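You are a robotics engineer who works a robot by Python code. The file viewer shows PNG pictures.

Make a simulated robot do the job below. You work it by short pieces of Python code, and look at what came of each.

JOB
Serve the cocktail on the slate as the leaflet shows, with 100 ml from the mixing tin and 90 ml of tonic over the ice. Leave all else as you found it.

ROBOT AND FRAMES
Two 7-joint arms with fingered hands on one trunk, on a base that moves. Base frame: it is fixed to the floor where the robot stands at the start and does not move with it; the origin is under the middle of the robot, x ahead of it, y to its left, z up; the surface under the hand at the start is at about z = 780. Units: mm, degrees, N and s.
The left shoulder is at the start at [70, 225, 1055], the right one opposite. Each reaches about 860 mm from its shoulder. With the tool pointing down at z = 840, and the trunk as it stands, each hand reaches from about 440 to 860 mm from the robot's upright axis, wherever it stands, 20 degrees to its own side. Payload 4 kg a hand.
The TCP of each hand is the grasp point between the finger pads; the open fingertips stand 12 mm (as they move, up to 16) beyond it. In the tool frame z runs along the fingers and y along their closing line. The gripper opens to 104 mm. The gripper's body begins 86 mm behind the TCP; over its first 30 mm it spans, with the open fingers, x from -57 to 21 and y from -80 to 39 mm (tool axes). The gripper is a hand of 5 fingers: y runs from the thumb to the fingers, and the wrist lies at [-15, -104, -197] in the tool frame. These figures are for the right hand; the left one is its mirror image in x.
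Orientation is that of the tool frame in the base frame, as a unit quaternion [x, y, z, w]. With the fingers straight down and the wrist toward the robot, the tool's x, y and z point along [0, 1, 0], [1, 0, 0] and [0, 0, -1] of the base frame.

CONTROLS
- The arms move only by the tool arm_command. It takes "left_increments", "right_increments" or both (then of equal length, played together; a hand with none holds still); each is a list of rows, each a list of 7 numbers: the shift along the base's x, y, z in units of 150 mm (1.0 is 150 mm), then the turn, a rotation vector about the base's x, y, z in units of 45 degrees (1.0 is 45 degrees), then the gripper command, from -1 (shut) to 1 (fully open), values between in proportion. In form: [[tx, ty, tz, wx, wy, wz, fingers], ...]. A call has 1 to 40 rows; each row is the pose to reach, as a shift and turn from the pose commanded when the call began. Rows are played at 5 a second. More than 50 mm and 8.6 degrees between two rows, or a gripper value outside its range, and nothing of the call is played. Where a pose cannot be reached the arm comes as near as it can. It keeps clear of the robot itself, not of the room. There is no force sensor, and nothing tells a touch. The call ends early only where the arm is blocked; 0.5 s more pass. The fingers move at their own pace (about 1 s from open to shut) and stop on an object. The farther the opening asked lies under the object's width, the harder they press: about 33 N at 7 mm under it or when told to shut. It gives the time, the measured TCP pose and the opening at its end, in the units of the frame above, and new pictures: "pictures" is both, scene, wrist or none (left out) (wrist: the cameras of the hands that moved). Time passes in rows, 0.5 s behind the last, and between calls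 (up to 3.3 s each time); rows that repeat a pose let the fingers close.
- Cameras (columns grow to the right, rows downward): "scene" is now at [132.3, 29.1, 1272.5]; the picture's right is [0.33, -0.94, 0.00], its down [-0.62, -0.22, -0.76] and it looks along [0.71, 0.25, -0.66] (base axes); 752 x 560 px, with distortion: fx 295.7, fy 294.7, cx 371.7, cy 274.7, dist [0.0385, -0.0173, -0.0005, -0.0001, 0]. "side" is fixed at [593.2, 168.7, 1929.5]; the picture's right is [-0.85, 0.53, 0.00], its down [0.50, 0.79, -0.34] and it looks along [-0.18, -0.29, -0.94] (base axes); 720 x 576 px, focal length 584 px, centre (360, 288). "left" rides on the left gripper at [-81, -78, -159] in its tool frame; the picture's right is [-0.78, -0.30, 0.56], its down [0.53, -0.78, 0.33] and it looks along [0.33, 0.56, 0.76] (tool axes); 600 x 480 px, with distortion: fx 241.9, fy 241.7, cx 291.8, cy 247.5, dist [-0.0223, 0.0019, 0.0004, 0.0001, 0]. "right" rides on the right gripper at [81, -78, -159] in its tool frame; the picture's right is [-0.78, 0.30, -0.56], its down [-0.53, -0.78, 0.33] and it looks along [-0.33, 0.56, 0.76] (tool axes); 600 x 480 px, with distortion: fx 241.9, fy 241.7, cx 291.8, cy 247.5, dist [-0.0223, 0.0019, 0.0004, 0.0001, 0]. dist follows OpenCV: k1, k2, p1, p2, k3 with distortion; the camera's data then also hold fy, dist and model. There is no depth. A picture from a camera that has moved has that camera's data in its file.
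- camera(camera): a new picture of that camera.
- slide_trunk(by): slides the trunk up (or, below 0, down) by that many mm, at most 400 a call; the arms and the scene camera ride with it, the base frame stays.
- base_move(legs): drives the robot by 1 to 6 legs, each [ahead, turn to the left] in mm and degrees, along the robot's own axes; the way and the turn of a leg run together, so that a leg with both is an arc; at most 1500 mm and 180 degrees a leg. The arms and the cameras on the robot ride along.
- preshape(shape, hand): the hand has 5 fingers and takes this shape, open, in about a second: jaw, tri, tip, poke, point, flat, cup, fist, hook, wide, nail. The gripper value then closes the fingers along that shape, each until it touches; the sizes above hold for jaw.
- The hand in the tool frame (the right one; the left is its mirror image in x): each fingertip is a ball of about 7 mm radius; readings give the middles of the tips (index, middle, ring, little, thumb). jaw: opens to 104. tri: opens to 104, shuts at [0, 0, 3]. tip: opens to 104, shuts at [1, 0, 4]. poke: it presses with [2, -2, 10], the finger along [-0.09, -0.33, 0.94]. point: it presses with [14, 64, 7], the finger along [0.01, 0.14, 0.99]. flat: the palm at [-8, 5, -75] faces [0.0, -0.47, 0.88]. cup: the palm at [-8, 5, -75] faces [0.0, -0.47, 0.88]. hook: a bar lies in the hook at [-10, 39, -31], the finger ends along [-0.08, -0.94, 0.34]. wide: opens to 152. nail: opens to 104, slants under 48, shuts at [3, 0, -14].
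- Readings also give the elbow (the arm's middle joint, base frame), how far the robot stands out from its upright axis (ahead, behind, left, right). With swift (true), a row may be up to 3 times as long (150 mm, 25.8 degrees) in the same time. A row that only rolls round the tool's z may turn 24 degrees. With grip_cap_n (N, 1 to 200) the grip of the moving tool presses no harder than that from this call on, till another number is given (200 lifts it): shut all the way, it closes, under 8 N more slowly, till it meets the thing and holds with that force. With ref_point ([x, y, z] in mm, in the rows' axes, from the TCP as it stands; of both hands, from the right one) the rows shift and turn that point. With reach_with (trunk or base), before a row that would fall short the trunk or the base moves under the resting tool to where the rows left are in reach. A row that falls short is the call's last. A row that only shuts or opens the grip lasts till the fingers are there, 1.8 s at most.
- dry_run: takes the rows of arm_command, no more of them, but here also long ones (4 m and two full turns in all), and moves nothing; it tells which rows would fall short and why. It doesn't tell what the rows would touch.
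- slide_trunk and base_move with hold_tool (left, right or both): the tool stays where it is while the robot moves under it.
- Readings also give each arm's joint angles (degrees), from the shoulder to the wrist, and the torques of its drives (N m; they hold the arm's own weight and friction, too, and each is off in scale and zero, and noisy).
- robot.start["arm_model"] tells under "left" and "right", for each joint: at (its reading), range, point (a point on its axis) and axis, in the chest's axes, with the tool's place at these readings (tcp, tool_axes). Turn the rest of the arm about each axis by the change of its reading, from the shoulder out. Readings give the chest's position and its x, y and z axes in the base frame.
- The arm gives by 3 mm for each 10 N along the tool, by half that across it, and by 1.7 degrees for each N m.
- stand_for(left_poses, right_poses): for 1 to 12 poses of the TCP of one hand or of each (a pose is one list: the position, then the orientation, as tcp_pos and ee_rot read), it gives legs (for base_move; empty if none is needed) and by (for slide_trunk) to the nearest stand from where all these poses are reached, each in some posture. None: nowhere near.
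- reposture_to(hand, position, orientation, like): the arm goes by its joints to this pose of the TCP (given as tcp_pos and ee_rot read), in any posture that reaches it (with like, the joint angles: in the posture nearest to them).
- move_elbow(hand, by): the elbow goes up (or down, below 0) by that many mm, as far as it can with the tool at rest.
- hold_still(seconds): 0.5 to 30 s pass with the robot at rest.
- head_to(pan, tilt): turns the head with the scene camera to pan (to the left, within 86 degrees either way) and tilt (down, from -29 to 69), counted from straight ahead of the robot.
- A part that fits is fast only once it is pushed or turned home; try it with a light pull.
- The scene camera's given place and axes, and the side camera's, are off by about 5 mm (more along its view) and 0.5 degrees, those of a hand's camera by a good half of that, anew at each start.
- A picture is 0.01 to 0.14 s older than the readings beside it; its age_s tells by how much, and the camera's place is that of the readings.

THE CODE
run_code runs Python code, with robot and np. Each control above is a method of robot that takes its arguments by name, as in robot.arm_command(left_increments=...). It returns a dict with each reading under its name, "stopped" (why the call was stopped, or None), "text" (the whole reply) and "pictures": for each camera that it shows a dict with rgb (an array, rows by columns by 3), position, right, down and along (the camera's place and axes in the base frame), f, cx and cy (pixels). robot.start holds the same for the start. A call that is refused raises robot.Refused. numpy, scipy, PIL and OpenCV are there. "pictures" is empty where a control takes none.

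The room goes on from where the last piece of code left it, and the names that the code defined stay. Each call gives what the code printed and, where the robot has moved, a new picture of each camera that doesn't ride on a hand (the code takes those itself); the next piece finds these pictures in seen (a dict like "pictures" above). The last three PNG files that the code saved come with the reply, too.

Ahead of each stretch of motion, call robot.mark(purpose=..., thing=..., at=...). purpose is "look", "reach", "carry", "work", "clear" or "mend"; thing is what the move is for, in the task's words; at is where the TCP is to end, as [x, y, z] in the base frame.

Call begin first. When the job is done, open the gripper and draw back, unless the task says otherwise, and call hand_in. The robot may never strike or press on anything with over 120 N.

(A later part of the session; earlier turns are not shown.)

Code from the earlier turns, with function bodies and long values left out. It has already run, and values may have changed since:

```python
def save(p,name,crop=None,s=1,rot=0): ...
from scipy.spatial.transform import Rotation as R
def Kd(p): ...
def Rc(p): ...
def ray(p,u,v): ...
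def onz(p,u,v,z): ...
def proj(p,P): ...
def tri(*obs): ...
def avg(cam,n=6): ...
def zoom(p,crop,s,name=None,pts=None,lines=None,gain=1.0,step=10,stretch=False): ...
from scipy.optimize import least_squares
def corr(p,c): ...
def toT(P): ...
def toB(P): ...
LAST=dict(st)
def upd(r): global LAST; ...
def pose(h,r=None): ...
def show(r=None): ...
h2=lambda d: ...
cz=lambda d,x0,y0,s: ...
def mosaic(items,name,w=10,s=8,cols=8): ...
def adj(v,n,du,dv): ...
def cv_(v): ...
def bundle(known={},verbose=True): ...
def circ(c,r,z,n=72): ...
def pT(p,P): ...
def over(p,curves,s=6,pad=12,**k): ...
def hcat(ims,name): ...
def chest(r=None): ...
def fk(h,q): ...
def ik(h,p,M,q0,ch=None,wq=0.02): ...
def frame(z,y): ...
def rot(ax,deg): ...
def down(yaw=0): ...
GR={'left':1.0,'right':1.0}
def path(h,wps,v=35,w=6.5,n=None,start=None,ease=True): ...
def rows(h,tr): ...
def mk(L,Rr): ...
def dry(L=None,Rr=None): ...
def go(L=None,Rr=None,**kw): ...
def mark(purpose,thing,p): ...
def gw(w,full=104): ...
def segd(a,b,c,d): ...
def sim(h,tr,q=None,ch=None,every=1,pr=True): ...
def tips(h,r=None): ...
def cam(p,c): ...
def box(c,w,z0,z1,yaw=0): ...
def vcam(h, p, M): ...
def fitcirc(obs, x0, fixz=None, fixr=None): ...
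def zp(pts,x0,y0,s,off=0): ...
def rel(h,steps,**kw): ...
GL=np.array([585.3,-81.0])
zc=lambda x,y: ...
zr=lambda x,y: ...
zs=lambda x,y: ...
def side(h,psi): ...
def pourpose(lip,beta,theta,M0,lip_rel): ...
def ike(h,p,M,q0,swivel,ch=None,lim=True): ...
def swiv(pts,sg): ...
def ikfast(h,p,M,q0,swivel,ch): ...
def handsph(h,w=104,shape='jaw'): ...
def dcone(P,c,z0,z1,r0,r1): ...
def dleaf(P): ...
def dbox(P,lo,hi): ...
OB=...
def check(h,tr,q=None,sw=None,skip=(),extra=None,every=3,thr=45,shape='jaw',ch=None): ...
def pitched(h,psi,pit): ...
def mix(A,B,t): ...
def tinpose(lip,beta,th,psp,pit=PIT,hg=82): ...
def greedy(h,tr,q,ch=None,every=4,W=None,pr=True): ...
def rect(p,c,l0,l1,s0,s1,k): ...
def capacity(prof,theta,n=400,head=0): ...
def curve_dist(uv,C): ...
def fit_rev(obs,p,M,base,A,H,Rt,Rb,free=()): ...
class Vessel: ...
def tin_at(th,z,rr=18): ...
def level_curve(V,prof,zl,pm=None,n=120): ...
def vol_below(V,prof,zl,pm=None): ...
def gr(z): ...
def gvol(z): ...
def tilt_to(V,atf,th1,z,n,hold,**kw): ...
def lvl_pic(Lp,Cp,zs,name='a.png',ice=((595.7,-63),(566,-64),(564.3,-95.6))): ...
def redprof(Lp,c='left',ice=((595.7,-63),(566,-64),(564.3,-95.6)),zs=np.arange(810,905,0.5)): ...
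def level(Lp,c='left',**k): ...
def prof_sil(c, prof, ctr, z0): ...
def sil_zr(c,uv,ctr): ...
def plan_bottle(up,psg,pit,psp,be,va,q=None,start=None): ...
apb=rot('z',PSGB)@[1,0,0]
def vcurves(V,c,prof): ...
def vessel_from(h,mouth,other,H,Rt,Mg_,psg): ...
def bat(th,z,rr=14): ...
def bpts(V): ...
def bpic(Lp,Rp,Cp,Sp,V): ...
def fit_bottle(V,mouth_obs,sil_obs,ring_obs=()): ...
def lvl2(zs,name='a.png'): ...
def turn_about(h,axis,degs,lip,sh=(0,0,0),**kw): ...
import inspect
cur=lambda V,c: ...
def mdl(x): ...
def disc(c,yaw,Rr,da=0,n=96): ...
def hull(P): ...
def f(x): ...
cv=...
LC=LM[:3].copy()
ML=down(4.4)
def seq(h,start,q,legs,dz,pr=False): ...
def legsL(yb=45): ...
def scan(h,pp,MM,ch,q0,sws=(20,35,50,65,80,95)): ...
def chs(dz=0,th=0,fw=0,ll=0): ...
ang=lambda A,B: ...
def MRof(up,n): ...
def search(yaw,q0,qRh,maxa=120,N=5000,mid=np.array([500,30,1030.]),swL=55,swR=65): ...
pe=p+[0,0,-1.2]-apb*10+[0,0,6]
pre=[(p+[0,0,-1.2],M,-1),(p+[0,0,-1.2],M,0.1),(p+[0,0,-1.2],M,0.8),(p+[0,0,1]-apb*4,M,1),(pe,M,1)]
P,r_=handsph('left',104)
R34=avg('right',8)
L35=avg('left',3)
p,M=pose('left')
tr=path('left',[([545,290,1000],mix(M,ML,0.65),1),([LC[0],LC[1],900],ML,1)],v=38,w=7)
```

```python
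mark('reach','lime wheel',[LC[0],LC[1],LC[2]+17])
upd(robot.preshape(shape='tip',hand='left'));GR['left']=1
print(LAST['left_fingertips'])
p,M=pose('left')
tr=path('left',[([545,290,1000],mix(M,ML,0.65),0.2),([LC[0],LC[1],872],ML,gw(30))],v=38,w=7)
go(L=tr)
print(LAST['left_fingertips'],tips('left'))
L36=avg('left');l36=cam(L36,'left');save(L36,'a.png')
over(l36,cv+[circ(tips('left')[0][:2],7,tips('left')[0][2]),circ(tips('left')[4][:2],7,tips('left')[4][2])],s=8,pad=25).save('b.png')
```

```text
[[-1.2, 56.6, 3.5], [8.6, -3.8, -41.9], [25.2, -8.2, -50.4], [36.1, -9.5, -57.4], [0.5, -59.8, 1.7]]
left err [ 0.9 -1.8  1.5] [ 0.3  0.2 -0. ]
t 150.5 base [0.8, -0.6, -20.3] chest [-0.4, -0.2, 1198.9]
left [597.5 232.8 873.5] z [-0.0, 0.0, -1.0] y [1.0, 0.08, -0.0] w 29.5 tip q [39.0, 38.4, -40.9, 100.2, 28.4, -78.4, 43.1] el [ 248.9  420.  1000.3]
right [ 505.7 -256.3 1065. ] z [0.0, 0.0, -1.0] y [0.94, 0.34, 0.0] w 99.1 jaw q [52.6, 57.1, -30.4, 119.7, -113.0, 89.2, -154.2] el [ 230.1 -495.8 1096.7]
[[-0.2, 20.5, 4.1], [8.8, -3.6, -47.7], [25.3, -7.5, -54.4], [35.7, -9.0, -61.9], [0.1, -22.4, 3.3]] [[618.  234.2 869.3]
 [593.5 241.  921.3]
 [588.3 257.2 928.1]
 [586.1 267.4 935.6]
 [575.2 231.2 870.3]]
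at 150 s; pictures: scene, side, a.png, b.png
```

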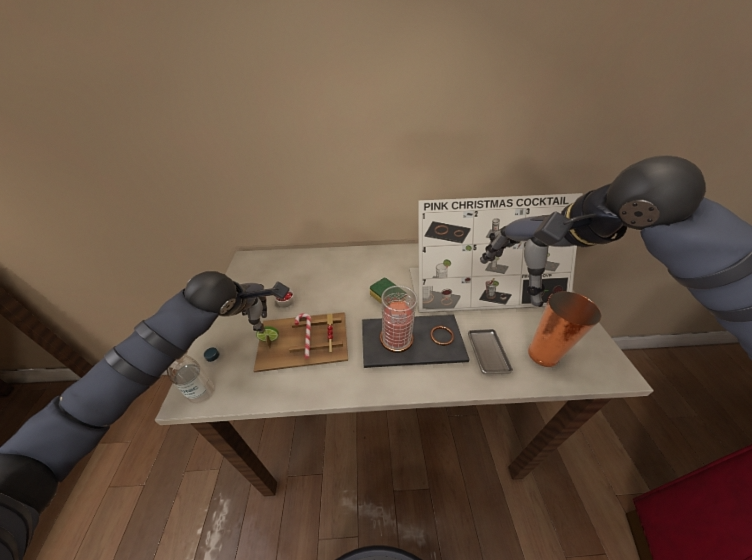

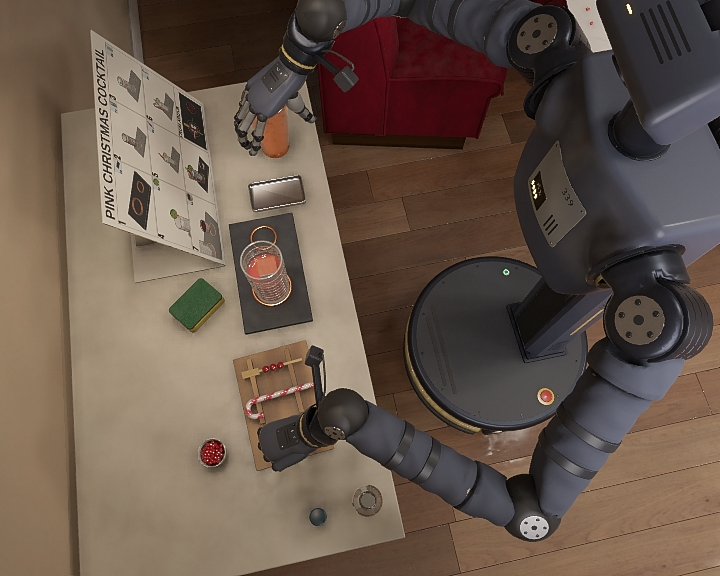

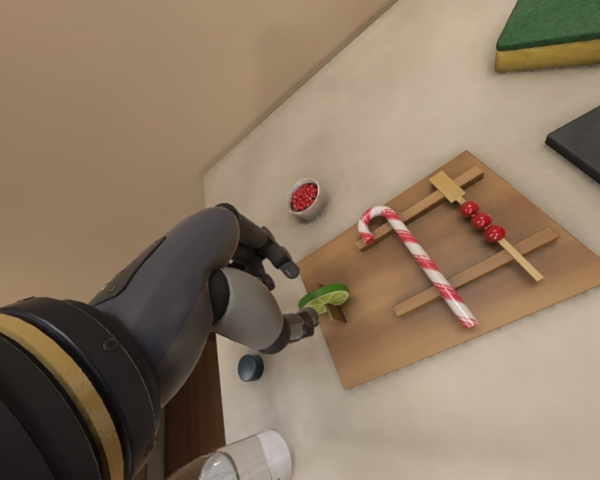

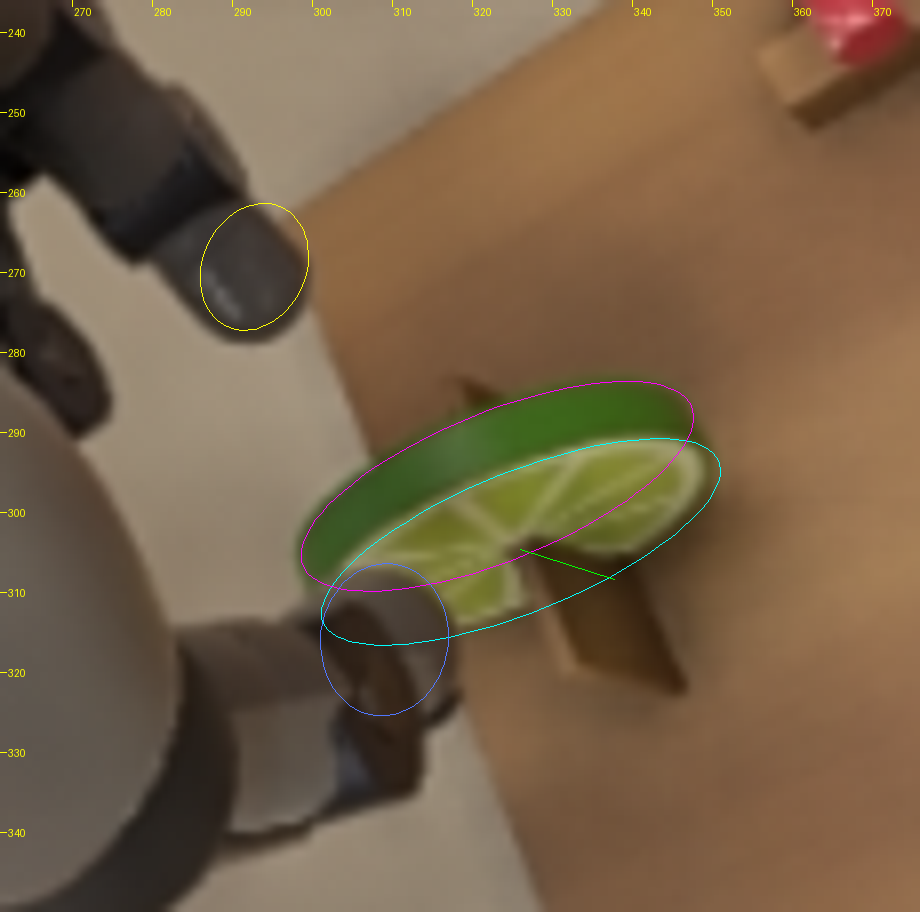

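```python
S36=avg('side');C36=avg('scene')
pg=np.array([LC[0]+0.6,LC[1],LC[2]+17])
tr=path('left',[(pg,ML,gw(24))],v=14)+[(pg,ML,-1)]
print(len(tr))
go(L=tr,grip_cap_n=8)
print(LAST['left_fingertips'],tips('left'))
L37=avg('left');l37=cam(L37,'left')
over(l37,cv,s=8,pad=25).save('b.png')
```

```text
6
left err [-0.2  0.3 -0.7] [ 0.3  0.2 -0. ]
t 153.5 base [0.8, -0.6, -20.3] chest [-0.5, -0.2, 1198.9]
left [597.  234.8 839.1] z [-0.0, 0.0, -1.0] y [1.0, 0.08, -0.0] w 5.1 tip q [36.1, 37.9, -41.7, 97.5, 26.1, -73.7, 43.3] el [242.9 417.2 991. ]
right [ 504.8 -254.8 1064.4] z [0.0, 0.0, -1.0] y [0.94, 0.34, 0.0] w 99.1 jaw q [52.6, 57.1, -30.4, 119.7, -113.0, 89.2, -154.2] el [ 230.1 -495.8 1096.7]
[[-2.1, 8.0, 4.4], [8.4, -3.9, -52.7], [24.8, -7.3, -61.0], [35.5, -8.8, -66.9], [-0.2, -9.9, 1.9]] [[605.1 233.4 834.7]
 [592.7 242.6 891.9]
 [588.1 258.7 900.3]
 [585.8 269.2 906.2]
 [587.1 233.9 837.2]]
at 154 s; pictures: scene, side, b.png
```

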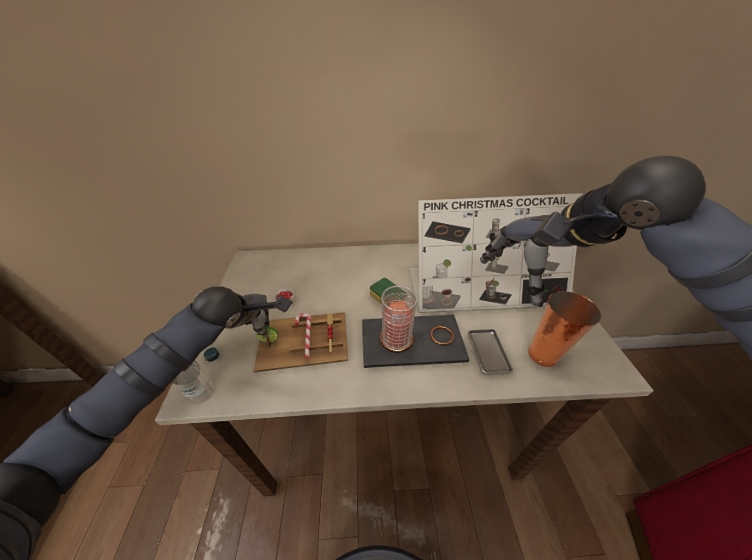

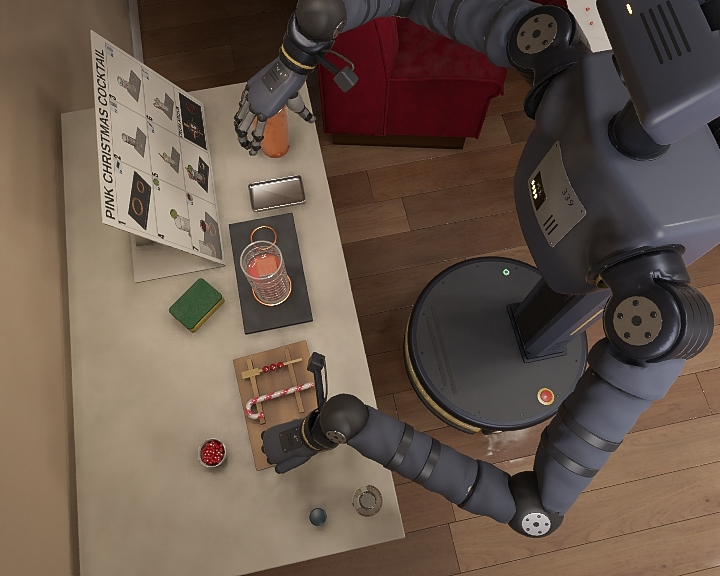

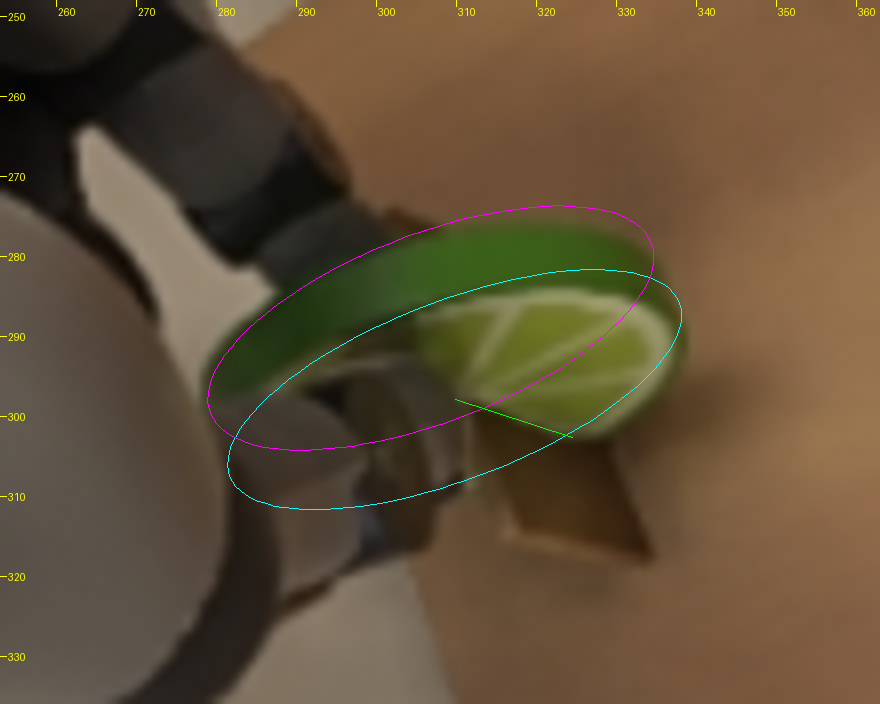

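```python
def hh(pl,Ml,pr_,Mr,wl=30,wr=104,sl='tri',sr='jaw'):
    A,ra=handsph('left',wl,sl);B,rb=handsph('right',wr,sr);A=A@Ml.T+pl;B=B@Mr.T+pr_
    return (np.linalg.norm(A[:,None]-B[None],axis=2)-ra[:,None]-rb[None]).min().round(0)
p,M=pose('left');pR,MR=pose('right')
RIML=np.array([GL[0],GL[1]-37.7,941.])
for pr_ in (pR,[505,-256,915],[515,-250,890]):
    print(pr_,[hh(np.array([585,-118.7,z]),down(5),np.array(pr_),MR) for z in (995,975,958)])
limeP=(np.array([[0,0,17.]]),np.array([26.]))
trL=path('left',[(p+[0,0,34],M,-1),([596,190,930],down(5),-1),([590,20,1003],down(6),-1),([586,-100,1002],down(7),-1),([585.3,-118.7,993],down(7),-1)],v=32)
trL=[(p+[0,0,4],M,-1),(p+[0,0,14],M,-1)]+path('left',[(p+[0,0,38],M,-1),([596,190,935],down(5),-1),([590,20,1003],down(6),-1),([586,-100,1002],down(7),-1),([585.3,-118.7,993],down(7),-1)],v=32,start=(p+[0,0,14],M))
print(len(trL));greedy('left',trL,LAST['left_joint angles']);check('left',trL,every=2,extra=limeP,shape='tri',skip=('lime',))
trR=path('right',[([510,-256,905],MR,1)],n=12)
greedy('right',trR,LAST['right_joint angles']);check('right',trR,every=0)
dry(L=trL,Rr=trR)
```

```text
[ 504.8 -254.8 1064.4] [np.float64(-1.0), np.float64(-4.0), np.float64(2.0)]
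[505, -256, 915] [np.float64(66.0), np.float64(55.0), np.float64(44.0)]
[515, -250, 890] [np.float64(65.0), np.float64(57.0), np.float64(52.0)]
18
0 [ 36.  38. -42.  98.  26. -74.  43.] sw 55 mg 41 el [241. 416. 992.]
4 [ 42.  37. -40. 102.  29. -84.  44.] sw 53 mg 31 el [ 262.  414. 1009.]
8 [  53.   23.  -45.  103.   26. -100.   51.] sw 47 mg 15 el [ 325.  343. 1026.]
12 [  61.    6.  -52.   93.   20. -106.   58.] sw 46 mg 9 el [ 363.  243. 1047.]
16 [  64.  -10.  -57.   76.   16. -103.   64.] sw 45 mg 12 el [ 364.  149. 1070.]
17 [  64.  -11.  -57.   75.   15. -102.   64.] sw 45 mg 12 el [ 363.  145. 1070.]
0 [597. 235. 843.] q [ 37.  38. -42.  98.  26. -74.  43.] mg 41 e 0 el [241. 417. 992.] {'table': 20, 'board': 13}
2 [597. 235. 859.] q [ 38.  38. -41.  99.  28. -76.  43.] mg 39 e 0 el [245. 419. 998.] {'table': 36, 'board': 29}
4 [597. 222. 906.] q [ 43.  38. -42. 102.  30. -83.  45.] mg 32 e 0 el [ 264.  419. 1015.] {}
6 [596. 174. 946.] q [ 51.  34. -47. 104.  31. -90.  51.] mg 25 e 0 el [ 297.  396. 1032.] {}
8 [594. 119. 977.] q [ 58.  27. -52. 103.  31. -97.  56.] mg 18 e 0 el [ 331.  361. 1049.] {}
10 [591.  60. 998.] q [  63.   19.  -55.   99.   30. -101.   60.] mg 14 e 0 el [ 357.  315. 1064.] {}
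12 [ 589.   -2. 1003.] q [  66.   10.  -59.   93.   28. -103.   64.] mg 12 e 0 el [ 373.  263. 1074.] {'glass': 34}
14 [ 587.  -65. 1003.] q [  68.    0.  -62.   84.   26. -103.   67.] mg 12 e 0 el [ 379.  207. 1084.] {'glass': 18}
16 [ 586. -113.  996.] q [  69.   -8.  -64.   76.   24. -101.   69.] mg 14 e 0 el [ 376.  163. 1092.] {'glass': 12}
17 [ 585. -119.  993.] q [  69.   -8.  -64.   75.   24. -100.   70.] mg 15 e 0 el [ 375.  159. 1092.] {'glass': 9}
worst {'glass': (9, 17), 'bottle': (53, 0), 'table': (20, 0), 'board': (13, 0)}
0 [  52.   57.  -31.  120. -114.   89. -154.] sw 59 mg 18 el [ 228. -497. 1097.]
4 [  43.   59.  -32.  120. -119.   80. -155.] sw 63 mg 17 el [ 205. -502. 1078.]
8 [  34.   59.  -35.  119. -126.   71. -155.] sw 66 mg 17 el [ 185. -501. 1058.]
11 [  31.   58.  -36.  117. -129.   67. -156.] sw 67 mg 16 el [ 179. -499. 1049.]
worst {}
every row is in reach
left fingertips at the last pose, as now bent (base frame): [[515.0, -317.0, 989.0], [506.0, -305.0, 1046.0], [506.0, -288.0, 1054.0], [508.0, -277.0, 1059.0], [499.0, -312.0, 991.0]]
right fingertips at the last pose, as now bent (base frame): [[446.0, -413.0, 903.0], [448.0, -430.0, 902.0], [448.0, -446.0, 906.0], [446.0, -462.0, 925.0], [329.0, -418.0, 905.0]]
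at 154 s; pictures: scene, side
```

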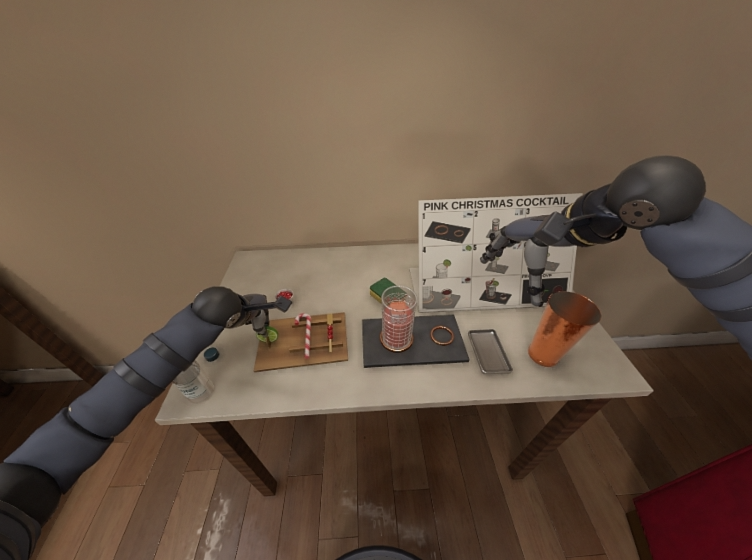

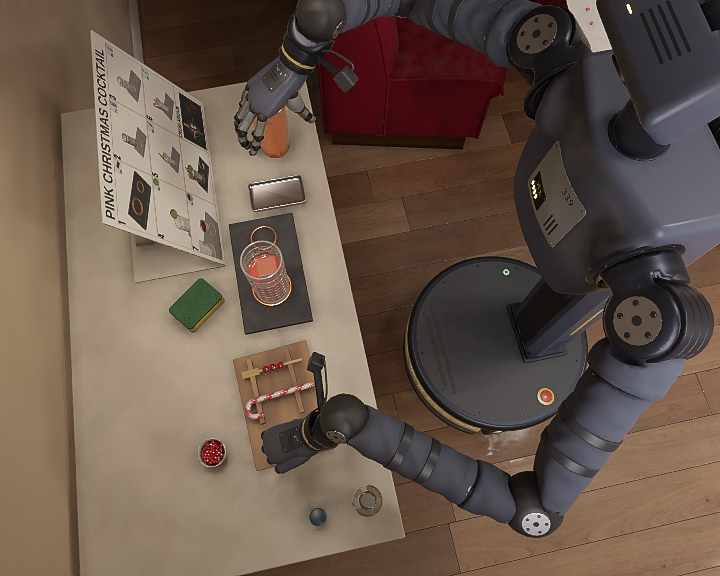

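```python
mark('carry','lime wheel',[585.3,-118.7,958])
trR=path('right',[([505,-256,900],MR,1)],n=12)
go(L=trL,Rr=trR)
print(LAST['left_fingertips'],tips('left'))
L38=avg('left');R38=avg('right');C38=avg('scene');S38=avg('side');l38=cam(L38,'left');r38=cam(R38,'right');c38=cam(C38,'scene');s38=cam(S38,'side')
p,M=pose('left');lc=p+[-0.6,0,-17]
cv2=[disc(lc,0,25.3,-3.7),disc(lc,0,25.3,3.7),circ(GL,39,941),circ(GL,36.4,941)]
over(l38,cv2,s=7,pad=15).save('a.png');over(r38,cv2,s=7,pad=15).save('b.png');over(c38,cv2,s=12,pad=15).save('c.png')
```

```text
left err [0.1 0.8 0.4] [-0.5 -0.4 -0.2]
right err [ 0.1 -1.6  1.7] [ 0. -0. -0.]
t 157.6 base [0.8, -0.6, -20.3] chest [-0.0, -0.5, 1198.3]
left [ 585.4 -117.9  993.4] z [0.01, -0.01, -1.0] y [0.99, 0.12, 0.01] w 3.7 tip q [76.3, -5.0, -73.6, 75.4, 34.8, -95.7, 76.9] el [ 388.   175.7 1130.1]
right [ 505.1 -257.6  901.7] z [0.0, 0.0, -1.0] y [0.94, 0.34, 0.0] w 99.1 jaw q [30.0, 59.0, -36.0, 117.7, -129.4, 66.1, -155.4] el [ 176.1 -503.7 1052.6]
[[-2.1, 8.0, 4.4], [7.9, -1.9, -59.6], [24.9, -4.0, -65.9], [36.8, -6.0, -71.1], [-0.5, -9.4, 2.6]] [[ 593.6 -119.1  989.1]
 [ 582.2 -109.8 1052.9]
 [ 578.1  -93.1 1059. ]
 [ 574.7  -81.5 1064.1]
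 [ 576.2 -119.6  990.8]]
Traceback (most recent call last):
  File "code104", line 8, in <module>
    over(l38,cv2,s=7,pad=15).save('a.png');over(r38,cv2,s=7,pad=15).save('b.png');over(c38,cv2,s=12,pad=15).save('c.png')
    ~~~~^^^^^^^^^^^^^^^^^^^^
  File "code12", line 6, in over
    L=[pT(p,c) for c in curves];A=np.vstack(L);H_,W_=p['rgb'].shape[:2]
       ~~^^^^^
  File "code12", line 4, in pT
    def pT(p,P): return proj(p,toB(P))
                        ~~~~^^^^^^^^^^
  File "code3", line 17, in proj
    return cv2.projectPoints(Q,np.zeros(3),np.zeros(3),K,d)[0].reshape(-1,2)
           ^^^^^^^^^^^^^^^^^
AttributeError: 'list' object has no attribute 'projectPoints'
at 158 s; pictures: scene, side
```

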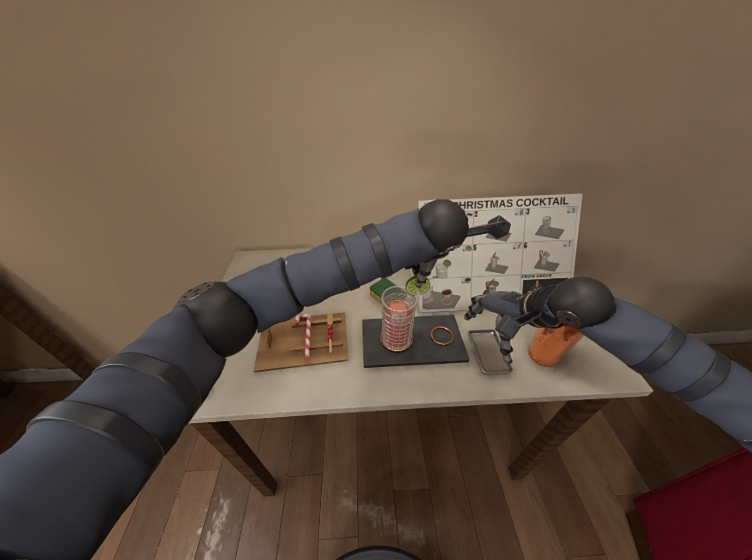

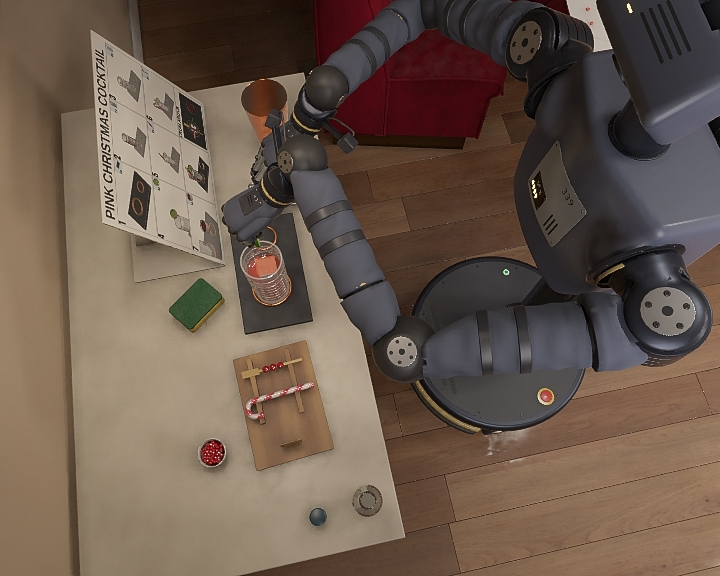

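```python
kk=cv2
import cv2
over(l38,kk,s=7,pad=15).save('a.png');over(r38,kk,s=7,pad=15).save('b.png');over(c38,kk,s=12,pad=15).save('c.png')
```

```text
at 158 s; pictures: a.png, b.png, c.png
```

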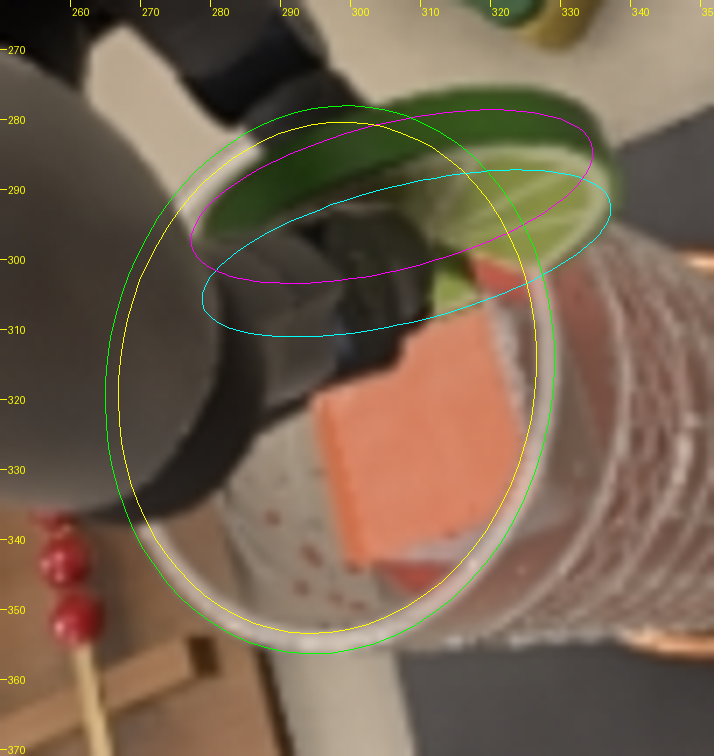

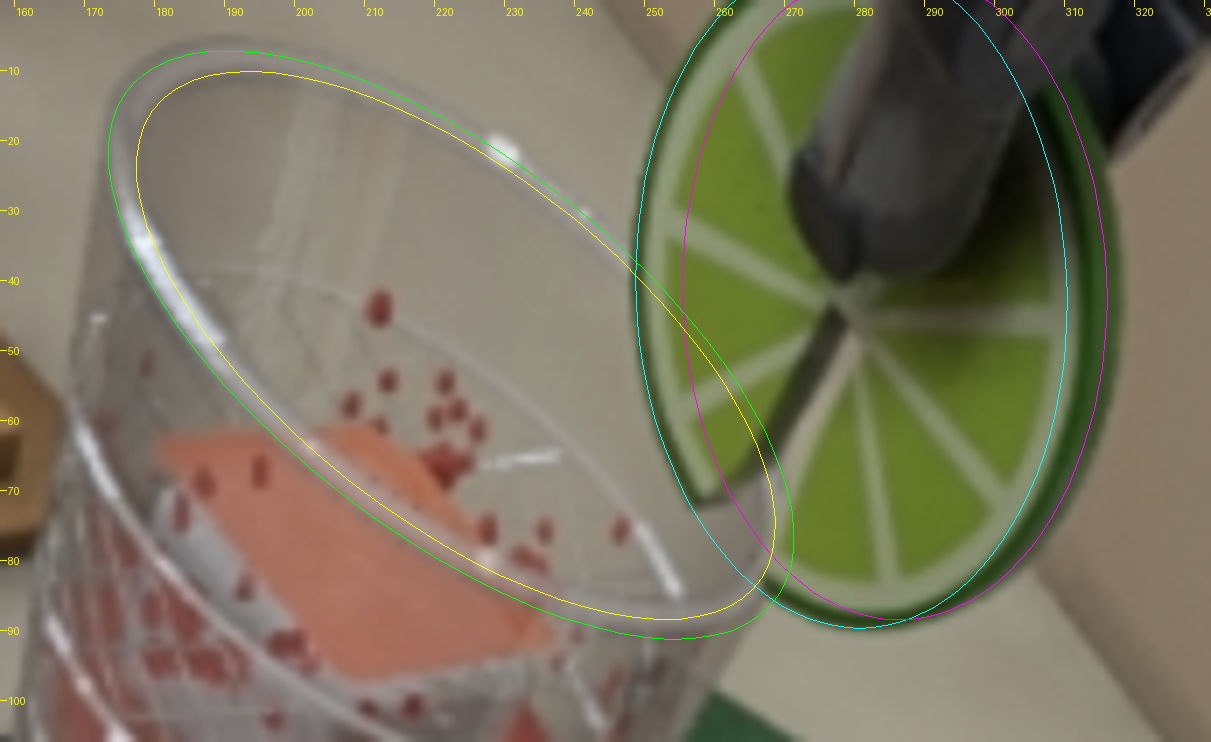

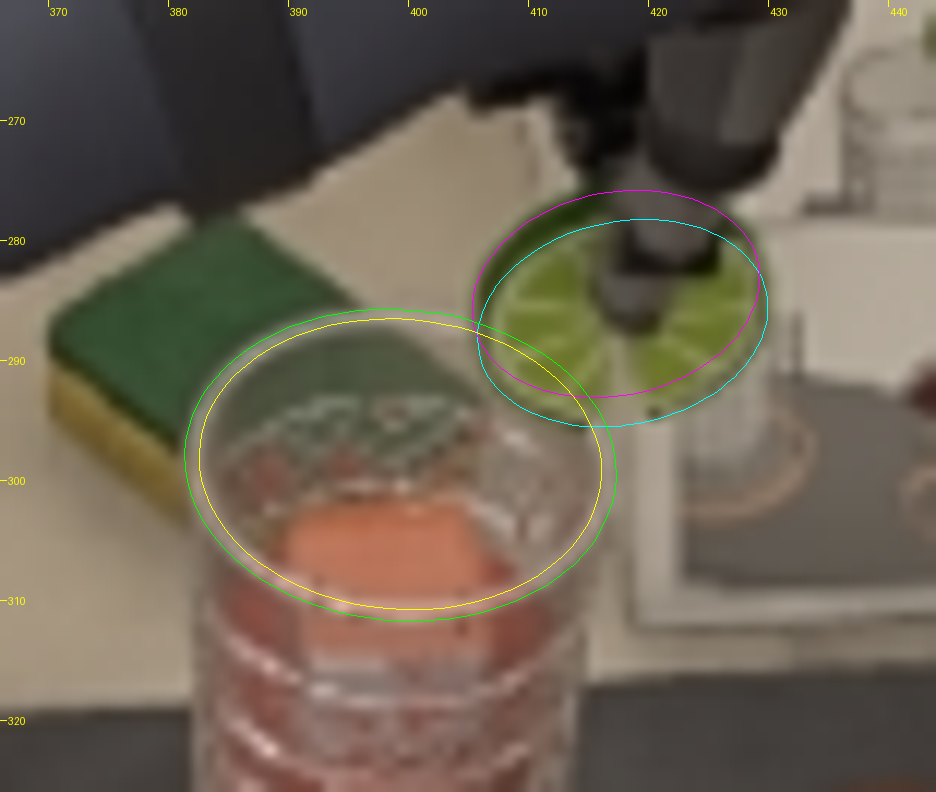

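```python
zoom(R38,(240,0,325,100),11,'a.png',stretch=True);zoom(L38,(270,265,345,320),12,'b.png',stretch=True)
```

```text
at 158 s; pictures: a.png, b.png
```

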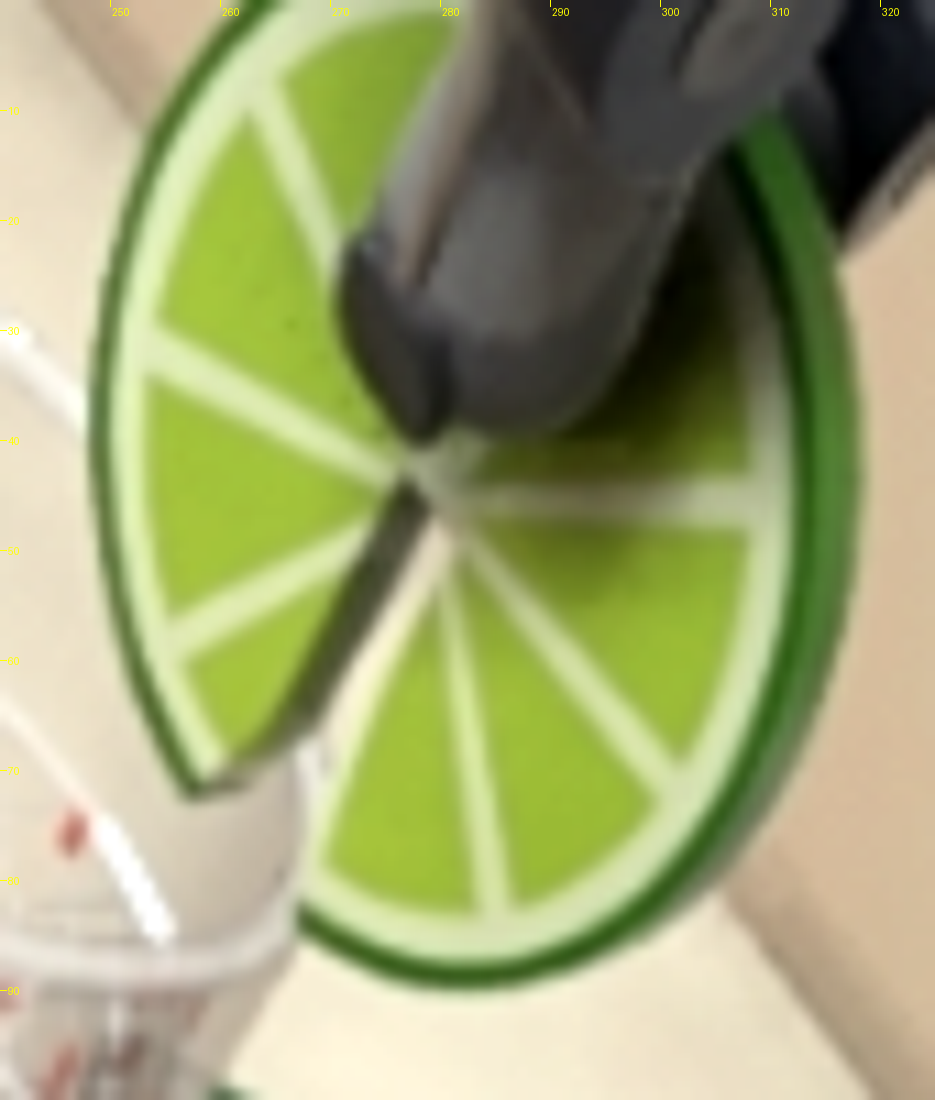

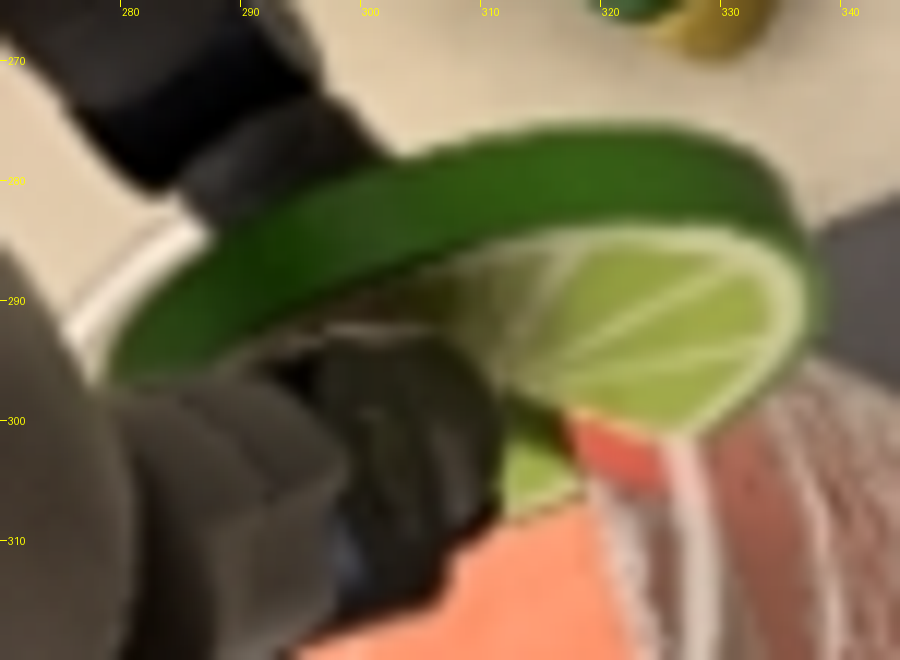

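```python
silR=zp([(245,0),(150,110),(105,260),(88,420),(100,570),(140,700),(340,960),(470,993),(600,965),(720,885),(810,740),(858,570),(862,400),(835,250)],240,0,11)
pithR=zp([(280,10),(180,105),(130,250),(110,420),(122,560),(160,685),(350,935),(470,966),(600,925),(710,820),(775,660),(794,480)],240,0,11)
silL2=zp([(103,375),(150,295),(250,220),(400,160),(600,122),(720,135),(790,190),(825,285),(805,355),(740,415)],270,265,12)
pithL2=zp([(480,245),(620,222),(740,230),(805,290),(780,360),(690,428)],270,265,12)
rimR_in=zp([(308,800),(285,870),(225,930),(130,948),(30,938)],240,0,11)
def LMat(x): return rot('z',x[3])@rot('l',x[4])@rot('a',x[5])
def disc3(x,Rr,da,n=96):
    t=np.linspace(0,2*np.pi,n+1);return x[:3]+np.c_[np.full(n+1,da),Rr*np.cos(t),Rr*np.sin(t)]@LMat(x).T
# slit features on the front face: top corners, mouth corners
fR=zp([(403,475),(455,528),(186,800),(297,922)],240,0,11);fL=zp([(585,497),(697,440)],270,265,12)
def feat(x):
    hw,mw,zt=x[9],x[10],x[11];zb=-np.sqrt(x[6]**2-mw**2)
    return x[:3]+np.array([[-x[7]/2,hw,zt],[-x[7]/2,-hw,zt],[-x[7]/2,mw,zb],[-x[7]/2,-mw,zb]])@LMat(x).T
def f(x):
    both=np.vstack([disc3(x,x[6],-x[7]/2),disc3(x,x[6],x[7]/2)]);res=[]
    for cm,pts in((r38,silR),(l38,silL2)): res.append(curve_dist(np.array(pts),hull(pT(cm,both))))
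    for cm,pts in((r38,pithR),(l38,pithL2)): res.append(curve_dist(np.array(pts),pT(cm,disc3(x,x[8],-x[7]/2))))
    F=feat(x);res.append((pT(r38,F)-fR).ravel());res.append((pT(l38,F[2:])-fL).ravel())
    return np.concatenate(res)
s=least_squares(f,[*lc,4,-3,0,25.3,7,24,2.5,6,0]);XL=s.x;print(XL,np.sqrt(np.mean(s.fun**2)))
print('mouth',XL[:3]+LMat(XL)@[0,0,-25],'slit end',XL[:3]+LMat(XL)@[0,0,XL[11]])
kk=[disc3(XL,XL[6],-XL[7]/2),disc3(XL,XL[6],XL[7]/2),circ(GL,39,941),circ(GL,36.4,941),feat(XL)[[2,0,1,3]]]
over(l38,kk,s=7,pad=15).save('a.png');over(r38,kk,s=7,pad=15).save('b.png')
hcat([zoom(L38,(255,270,345,365),8,stretch=True),zoom(R38,(165,0,280,100),8,stretch=True)],'c.png')
```

```text
[ 584.9 -118.6  977.     5.5    1.7   -0.7   25.8    6.9   24.3    2.1    5.3    0.2] 0.56909337997906
mouth [ 584.2 -119.   952. ] slit end [ 584.9 -118.6  977.2]
at 158 s; pictures: a.png, b.png, c.png
```

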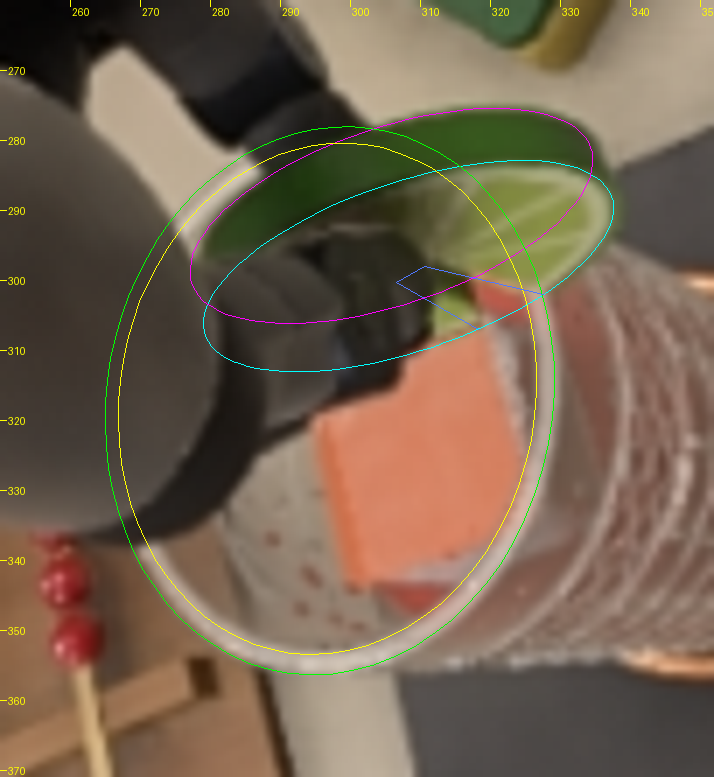

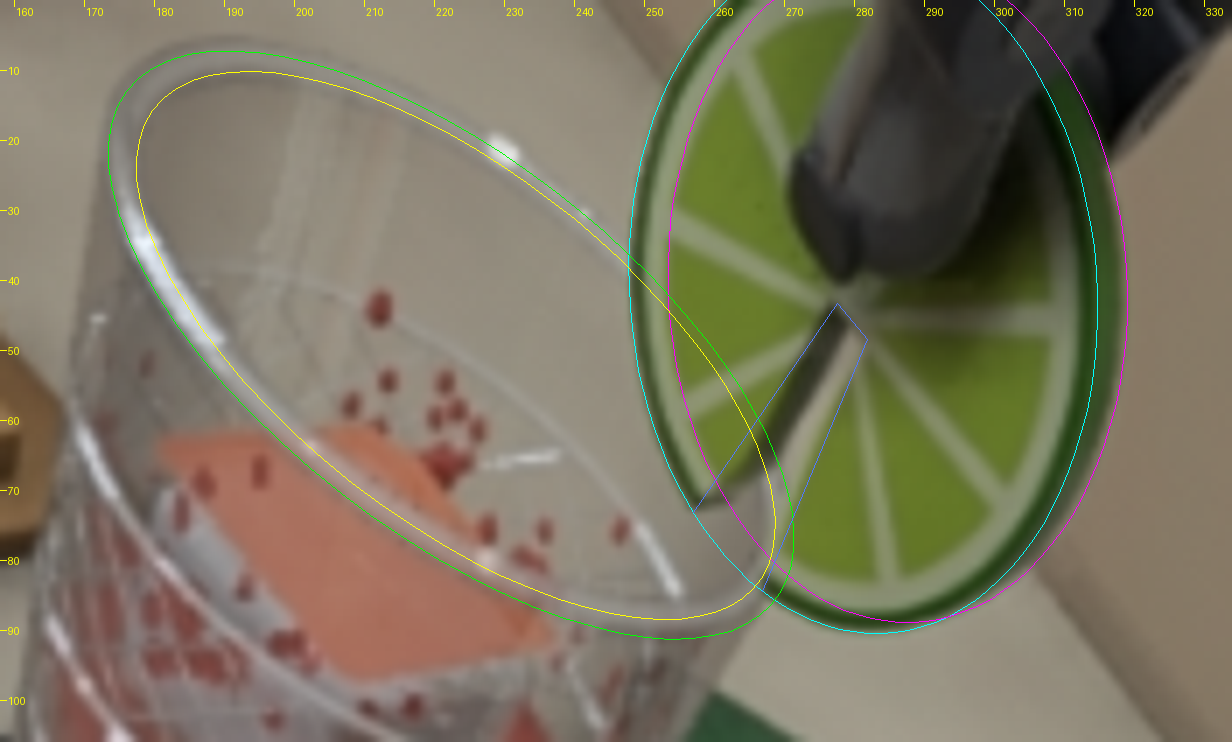

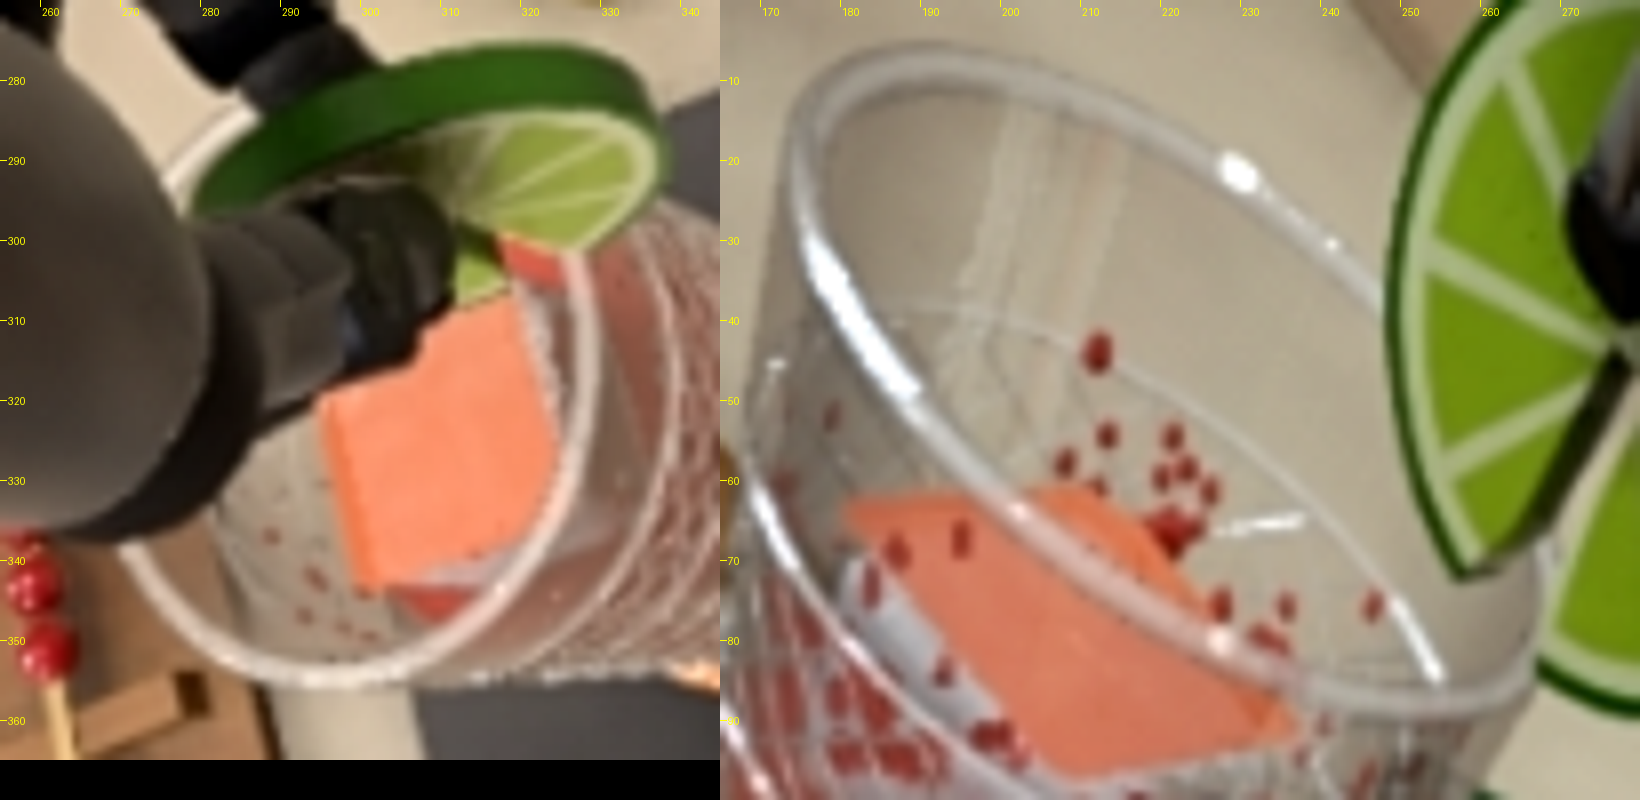

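```python
rl=zp([(135,560),(200,635),(280,672),(360,676),(440,640),(520,560),(570,450),(590,340),(580,265),(205,135),(178,178)],255,270,8)
rr=zp([(805,150),(850,80),(930,60),(1040,80),(1150,125),(1280,205),(1370,290),(830,290),(905,395),(1020,510),(1150,605),(1300,680),(1430,703),(1510,680),(1545,600)],165,0,8,720)
def f(x): return np.concatenate([curve_dist(np.array(pts),pT(cm,circ(x[:2],x[3],x[2],200))) for cm,pts in((l38,rl),(r38,rr))])
s=least_squares(f,[585,-81,940,37.7]);print(s.x,np.sqrt(np.mean(s.fun**2)));RIM=s.x
p,M=pose('left')
Kt=rot('a',1.5);D=Kt@LMat(XL).T;Mt=D@M;off=D@(p-XL[:3])
ct=np.array([RIM[0],RIM[1]-RIM[3],RIM[2]+1.0+0.3]);print(ct,ct+off,np.degrees(R.from_matrix(D).as_rotvec()))
tr=path('left',[(ct+off+[0,-0.6,28],Mt,-1),(ct+off+[0,-0.3,14],Mt,-1),(ct+off,Mt,-1)],v=7,w=3.5);print(len(tr),[t[0].round(1).tolist() for t in tr])
greedy('left',tr,LAST['left_joint angles']);dry(L=tr)
```

```text
[584.  -81.3 942.2  36.9] 0.7530122298846021
[ 584.  -118.2  943.5] [ 584.1 -118.2  959.9] [ 2.3 -1.6 -5.6]
8 [[585.2, -118.1, 993.1], [584.6, -118.5, 991.5], [584.1, -118.8, 987.4], [584.1, -118.7, 980.2], [584.1, -118.5, 972.9], [584.1, -118.3, 965.7], [584.1, -118.3, 961.4], [584.1, -118.2, 959.9]]
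0 [ 76.  -5. -74.  76.  35. -96.  77.] sw 68 mg 18 el [ 389.  177. 1126.]
4 [ 75.  -4. -77.  77.  33. -92.  74.] sw 70 mg 19 el [ 388.  183. 1118.]
7 [ 74.  -4. -77.  77.  32. -91.  74.] sw 70 mg 19 el [ 386.  184. 1111.]
every row is in reach
left fingertips at the last pose, as now bent (base frame): [[513.0, -318.0, 956.0], [504.0, -307.0, 1019.0], [508.0, -290.0, 1026.0], [509.0, -278.0, 1032.0], [498.0, -311.0, 956.0]]
at 158 s; pictures: scene, side
```

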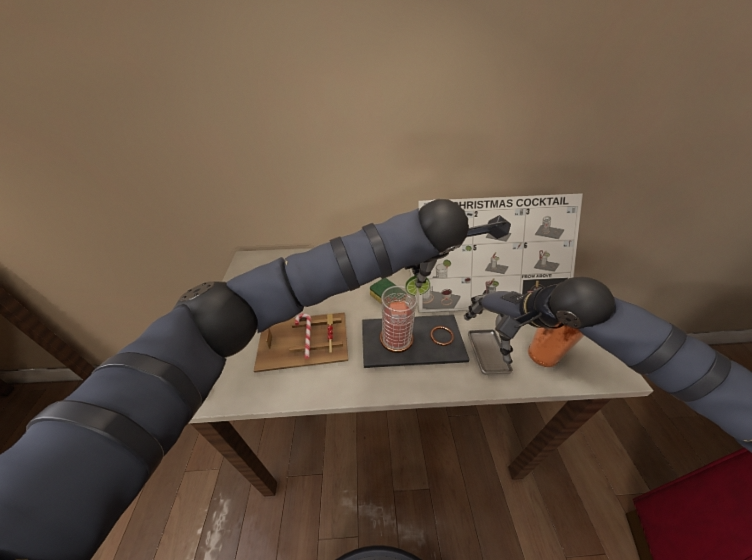

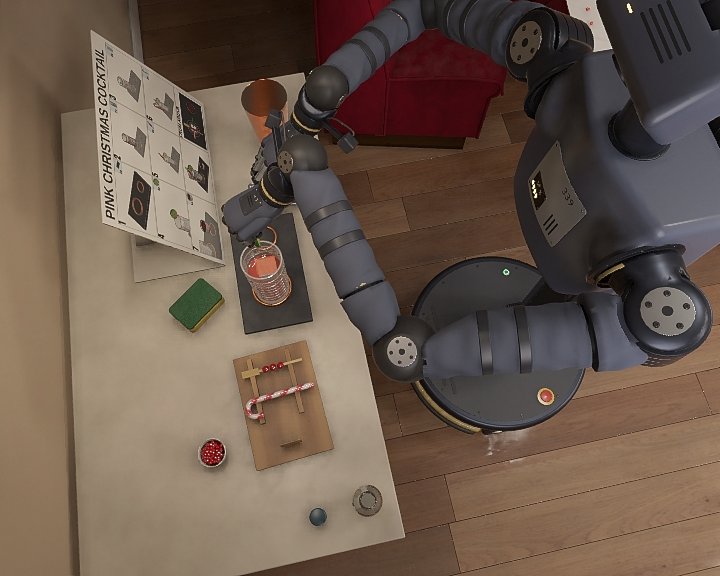

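```python
ct=np.array([584.6,-118.5,942.3])
tr=path('left',[(ct+off+[0,-0.5,28],Mt,-1),(ct+off+[0,-0.3,14],Mt,-1),(ct+off,Mt,-1)],v=7,w=3.5)
p0_,M0_=pose('left')
go(L=tr)
print(LAST['left_fingertips'])
L39=avg('left');R39=avg('right');l39=cam(L39,'left');r39=cam(R39,'right')
p,M=pose('left');Dm=M@M0_.T
mv=lambda P:(P-p0_)@Dm.T+p
kk2=[mv(kk[0]),mv(kk[1]),circ(GL,39,941),circ(GL,36.4,941),mv(kk[4])]
print(mv(XL[:3][None]))
over(l39,kk2,s=7,pad=15).save('a.png');over(r39,kk2,s=7,pad=15).save('b.png');zoom(R39,(215,30,310,130),10,'c.png',stretch=True)
```

```text
left err [1.2 1.1 0.5] [0.1 0.2 0.2]
t 159.4 base [0.8, -0.6, -20.3] chest [0.3, -0.3, 1200.4]
left [ 585.8 -117.3  959.2] z [0.03, 0.03, -1.0] y [1.0, 0.02, 0.03] w 3.7 tip q [80.9, -3.0, -86.9, 76.3, 41.7, -86.3, 80.4] el [ 397.5  187.7 1149.4]
right [ 505.  -257.7  901.4] z [0.0, 0.0, -1.0] y [0.94, 0.34, 0.0] w 99.1 jaw q [29.8, 58.9, -36.0, 117.6, -129.5, 65.8, -155.4] el [ 172.3 -498.8 1052.3]
[[-2.1, 8.0, 4.4], [7.9, -1.9, -59.6], [24.9, -4.0, -65.9], [36.8, -6.0, -71.1], [-0.5, -9.4, 2.6]]
[[ 585.7 -117.3  942.8]]
at 160 s; pictures: scene, side, a.png, b.png, c.png
```

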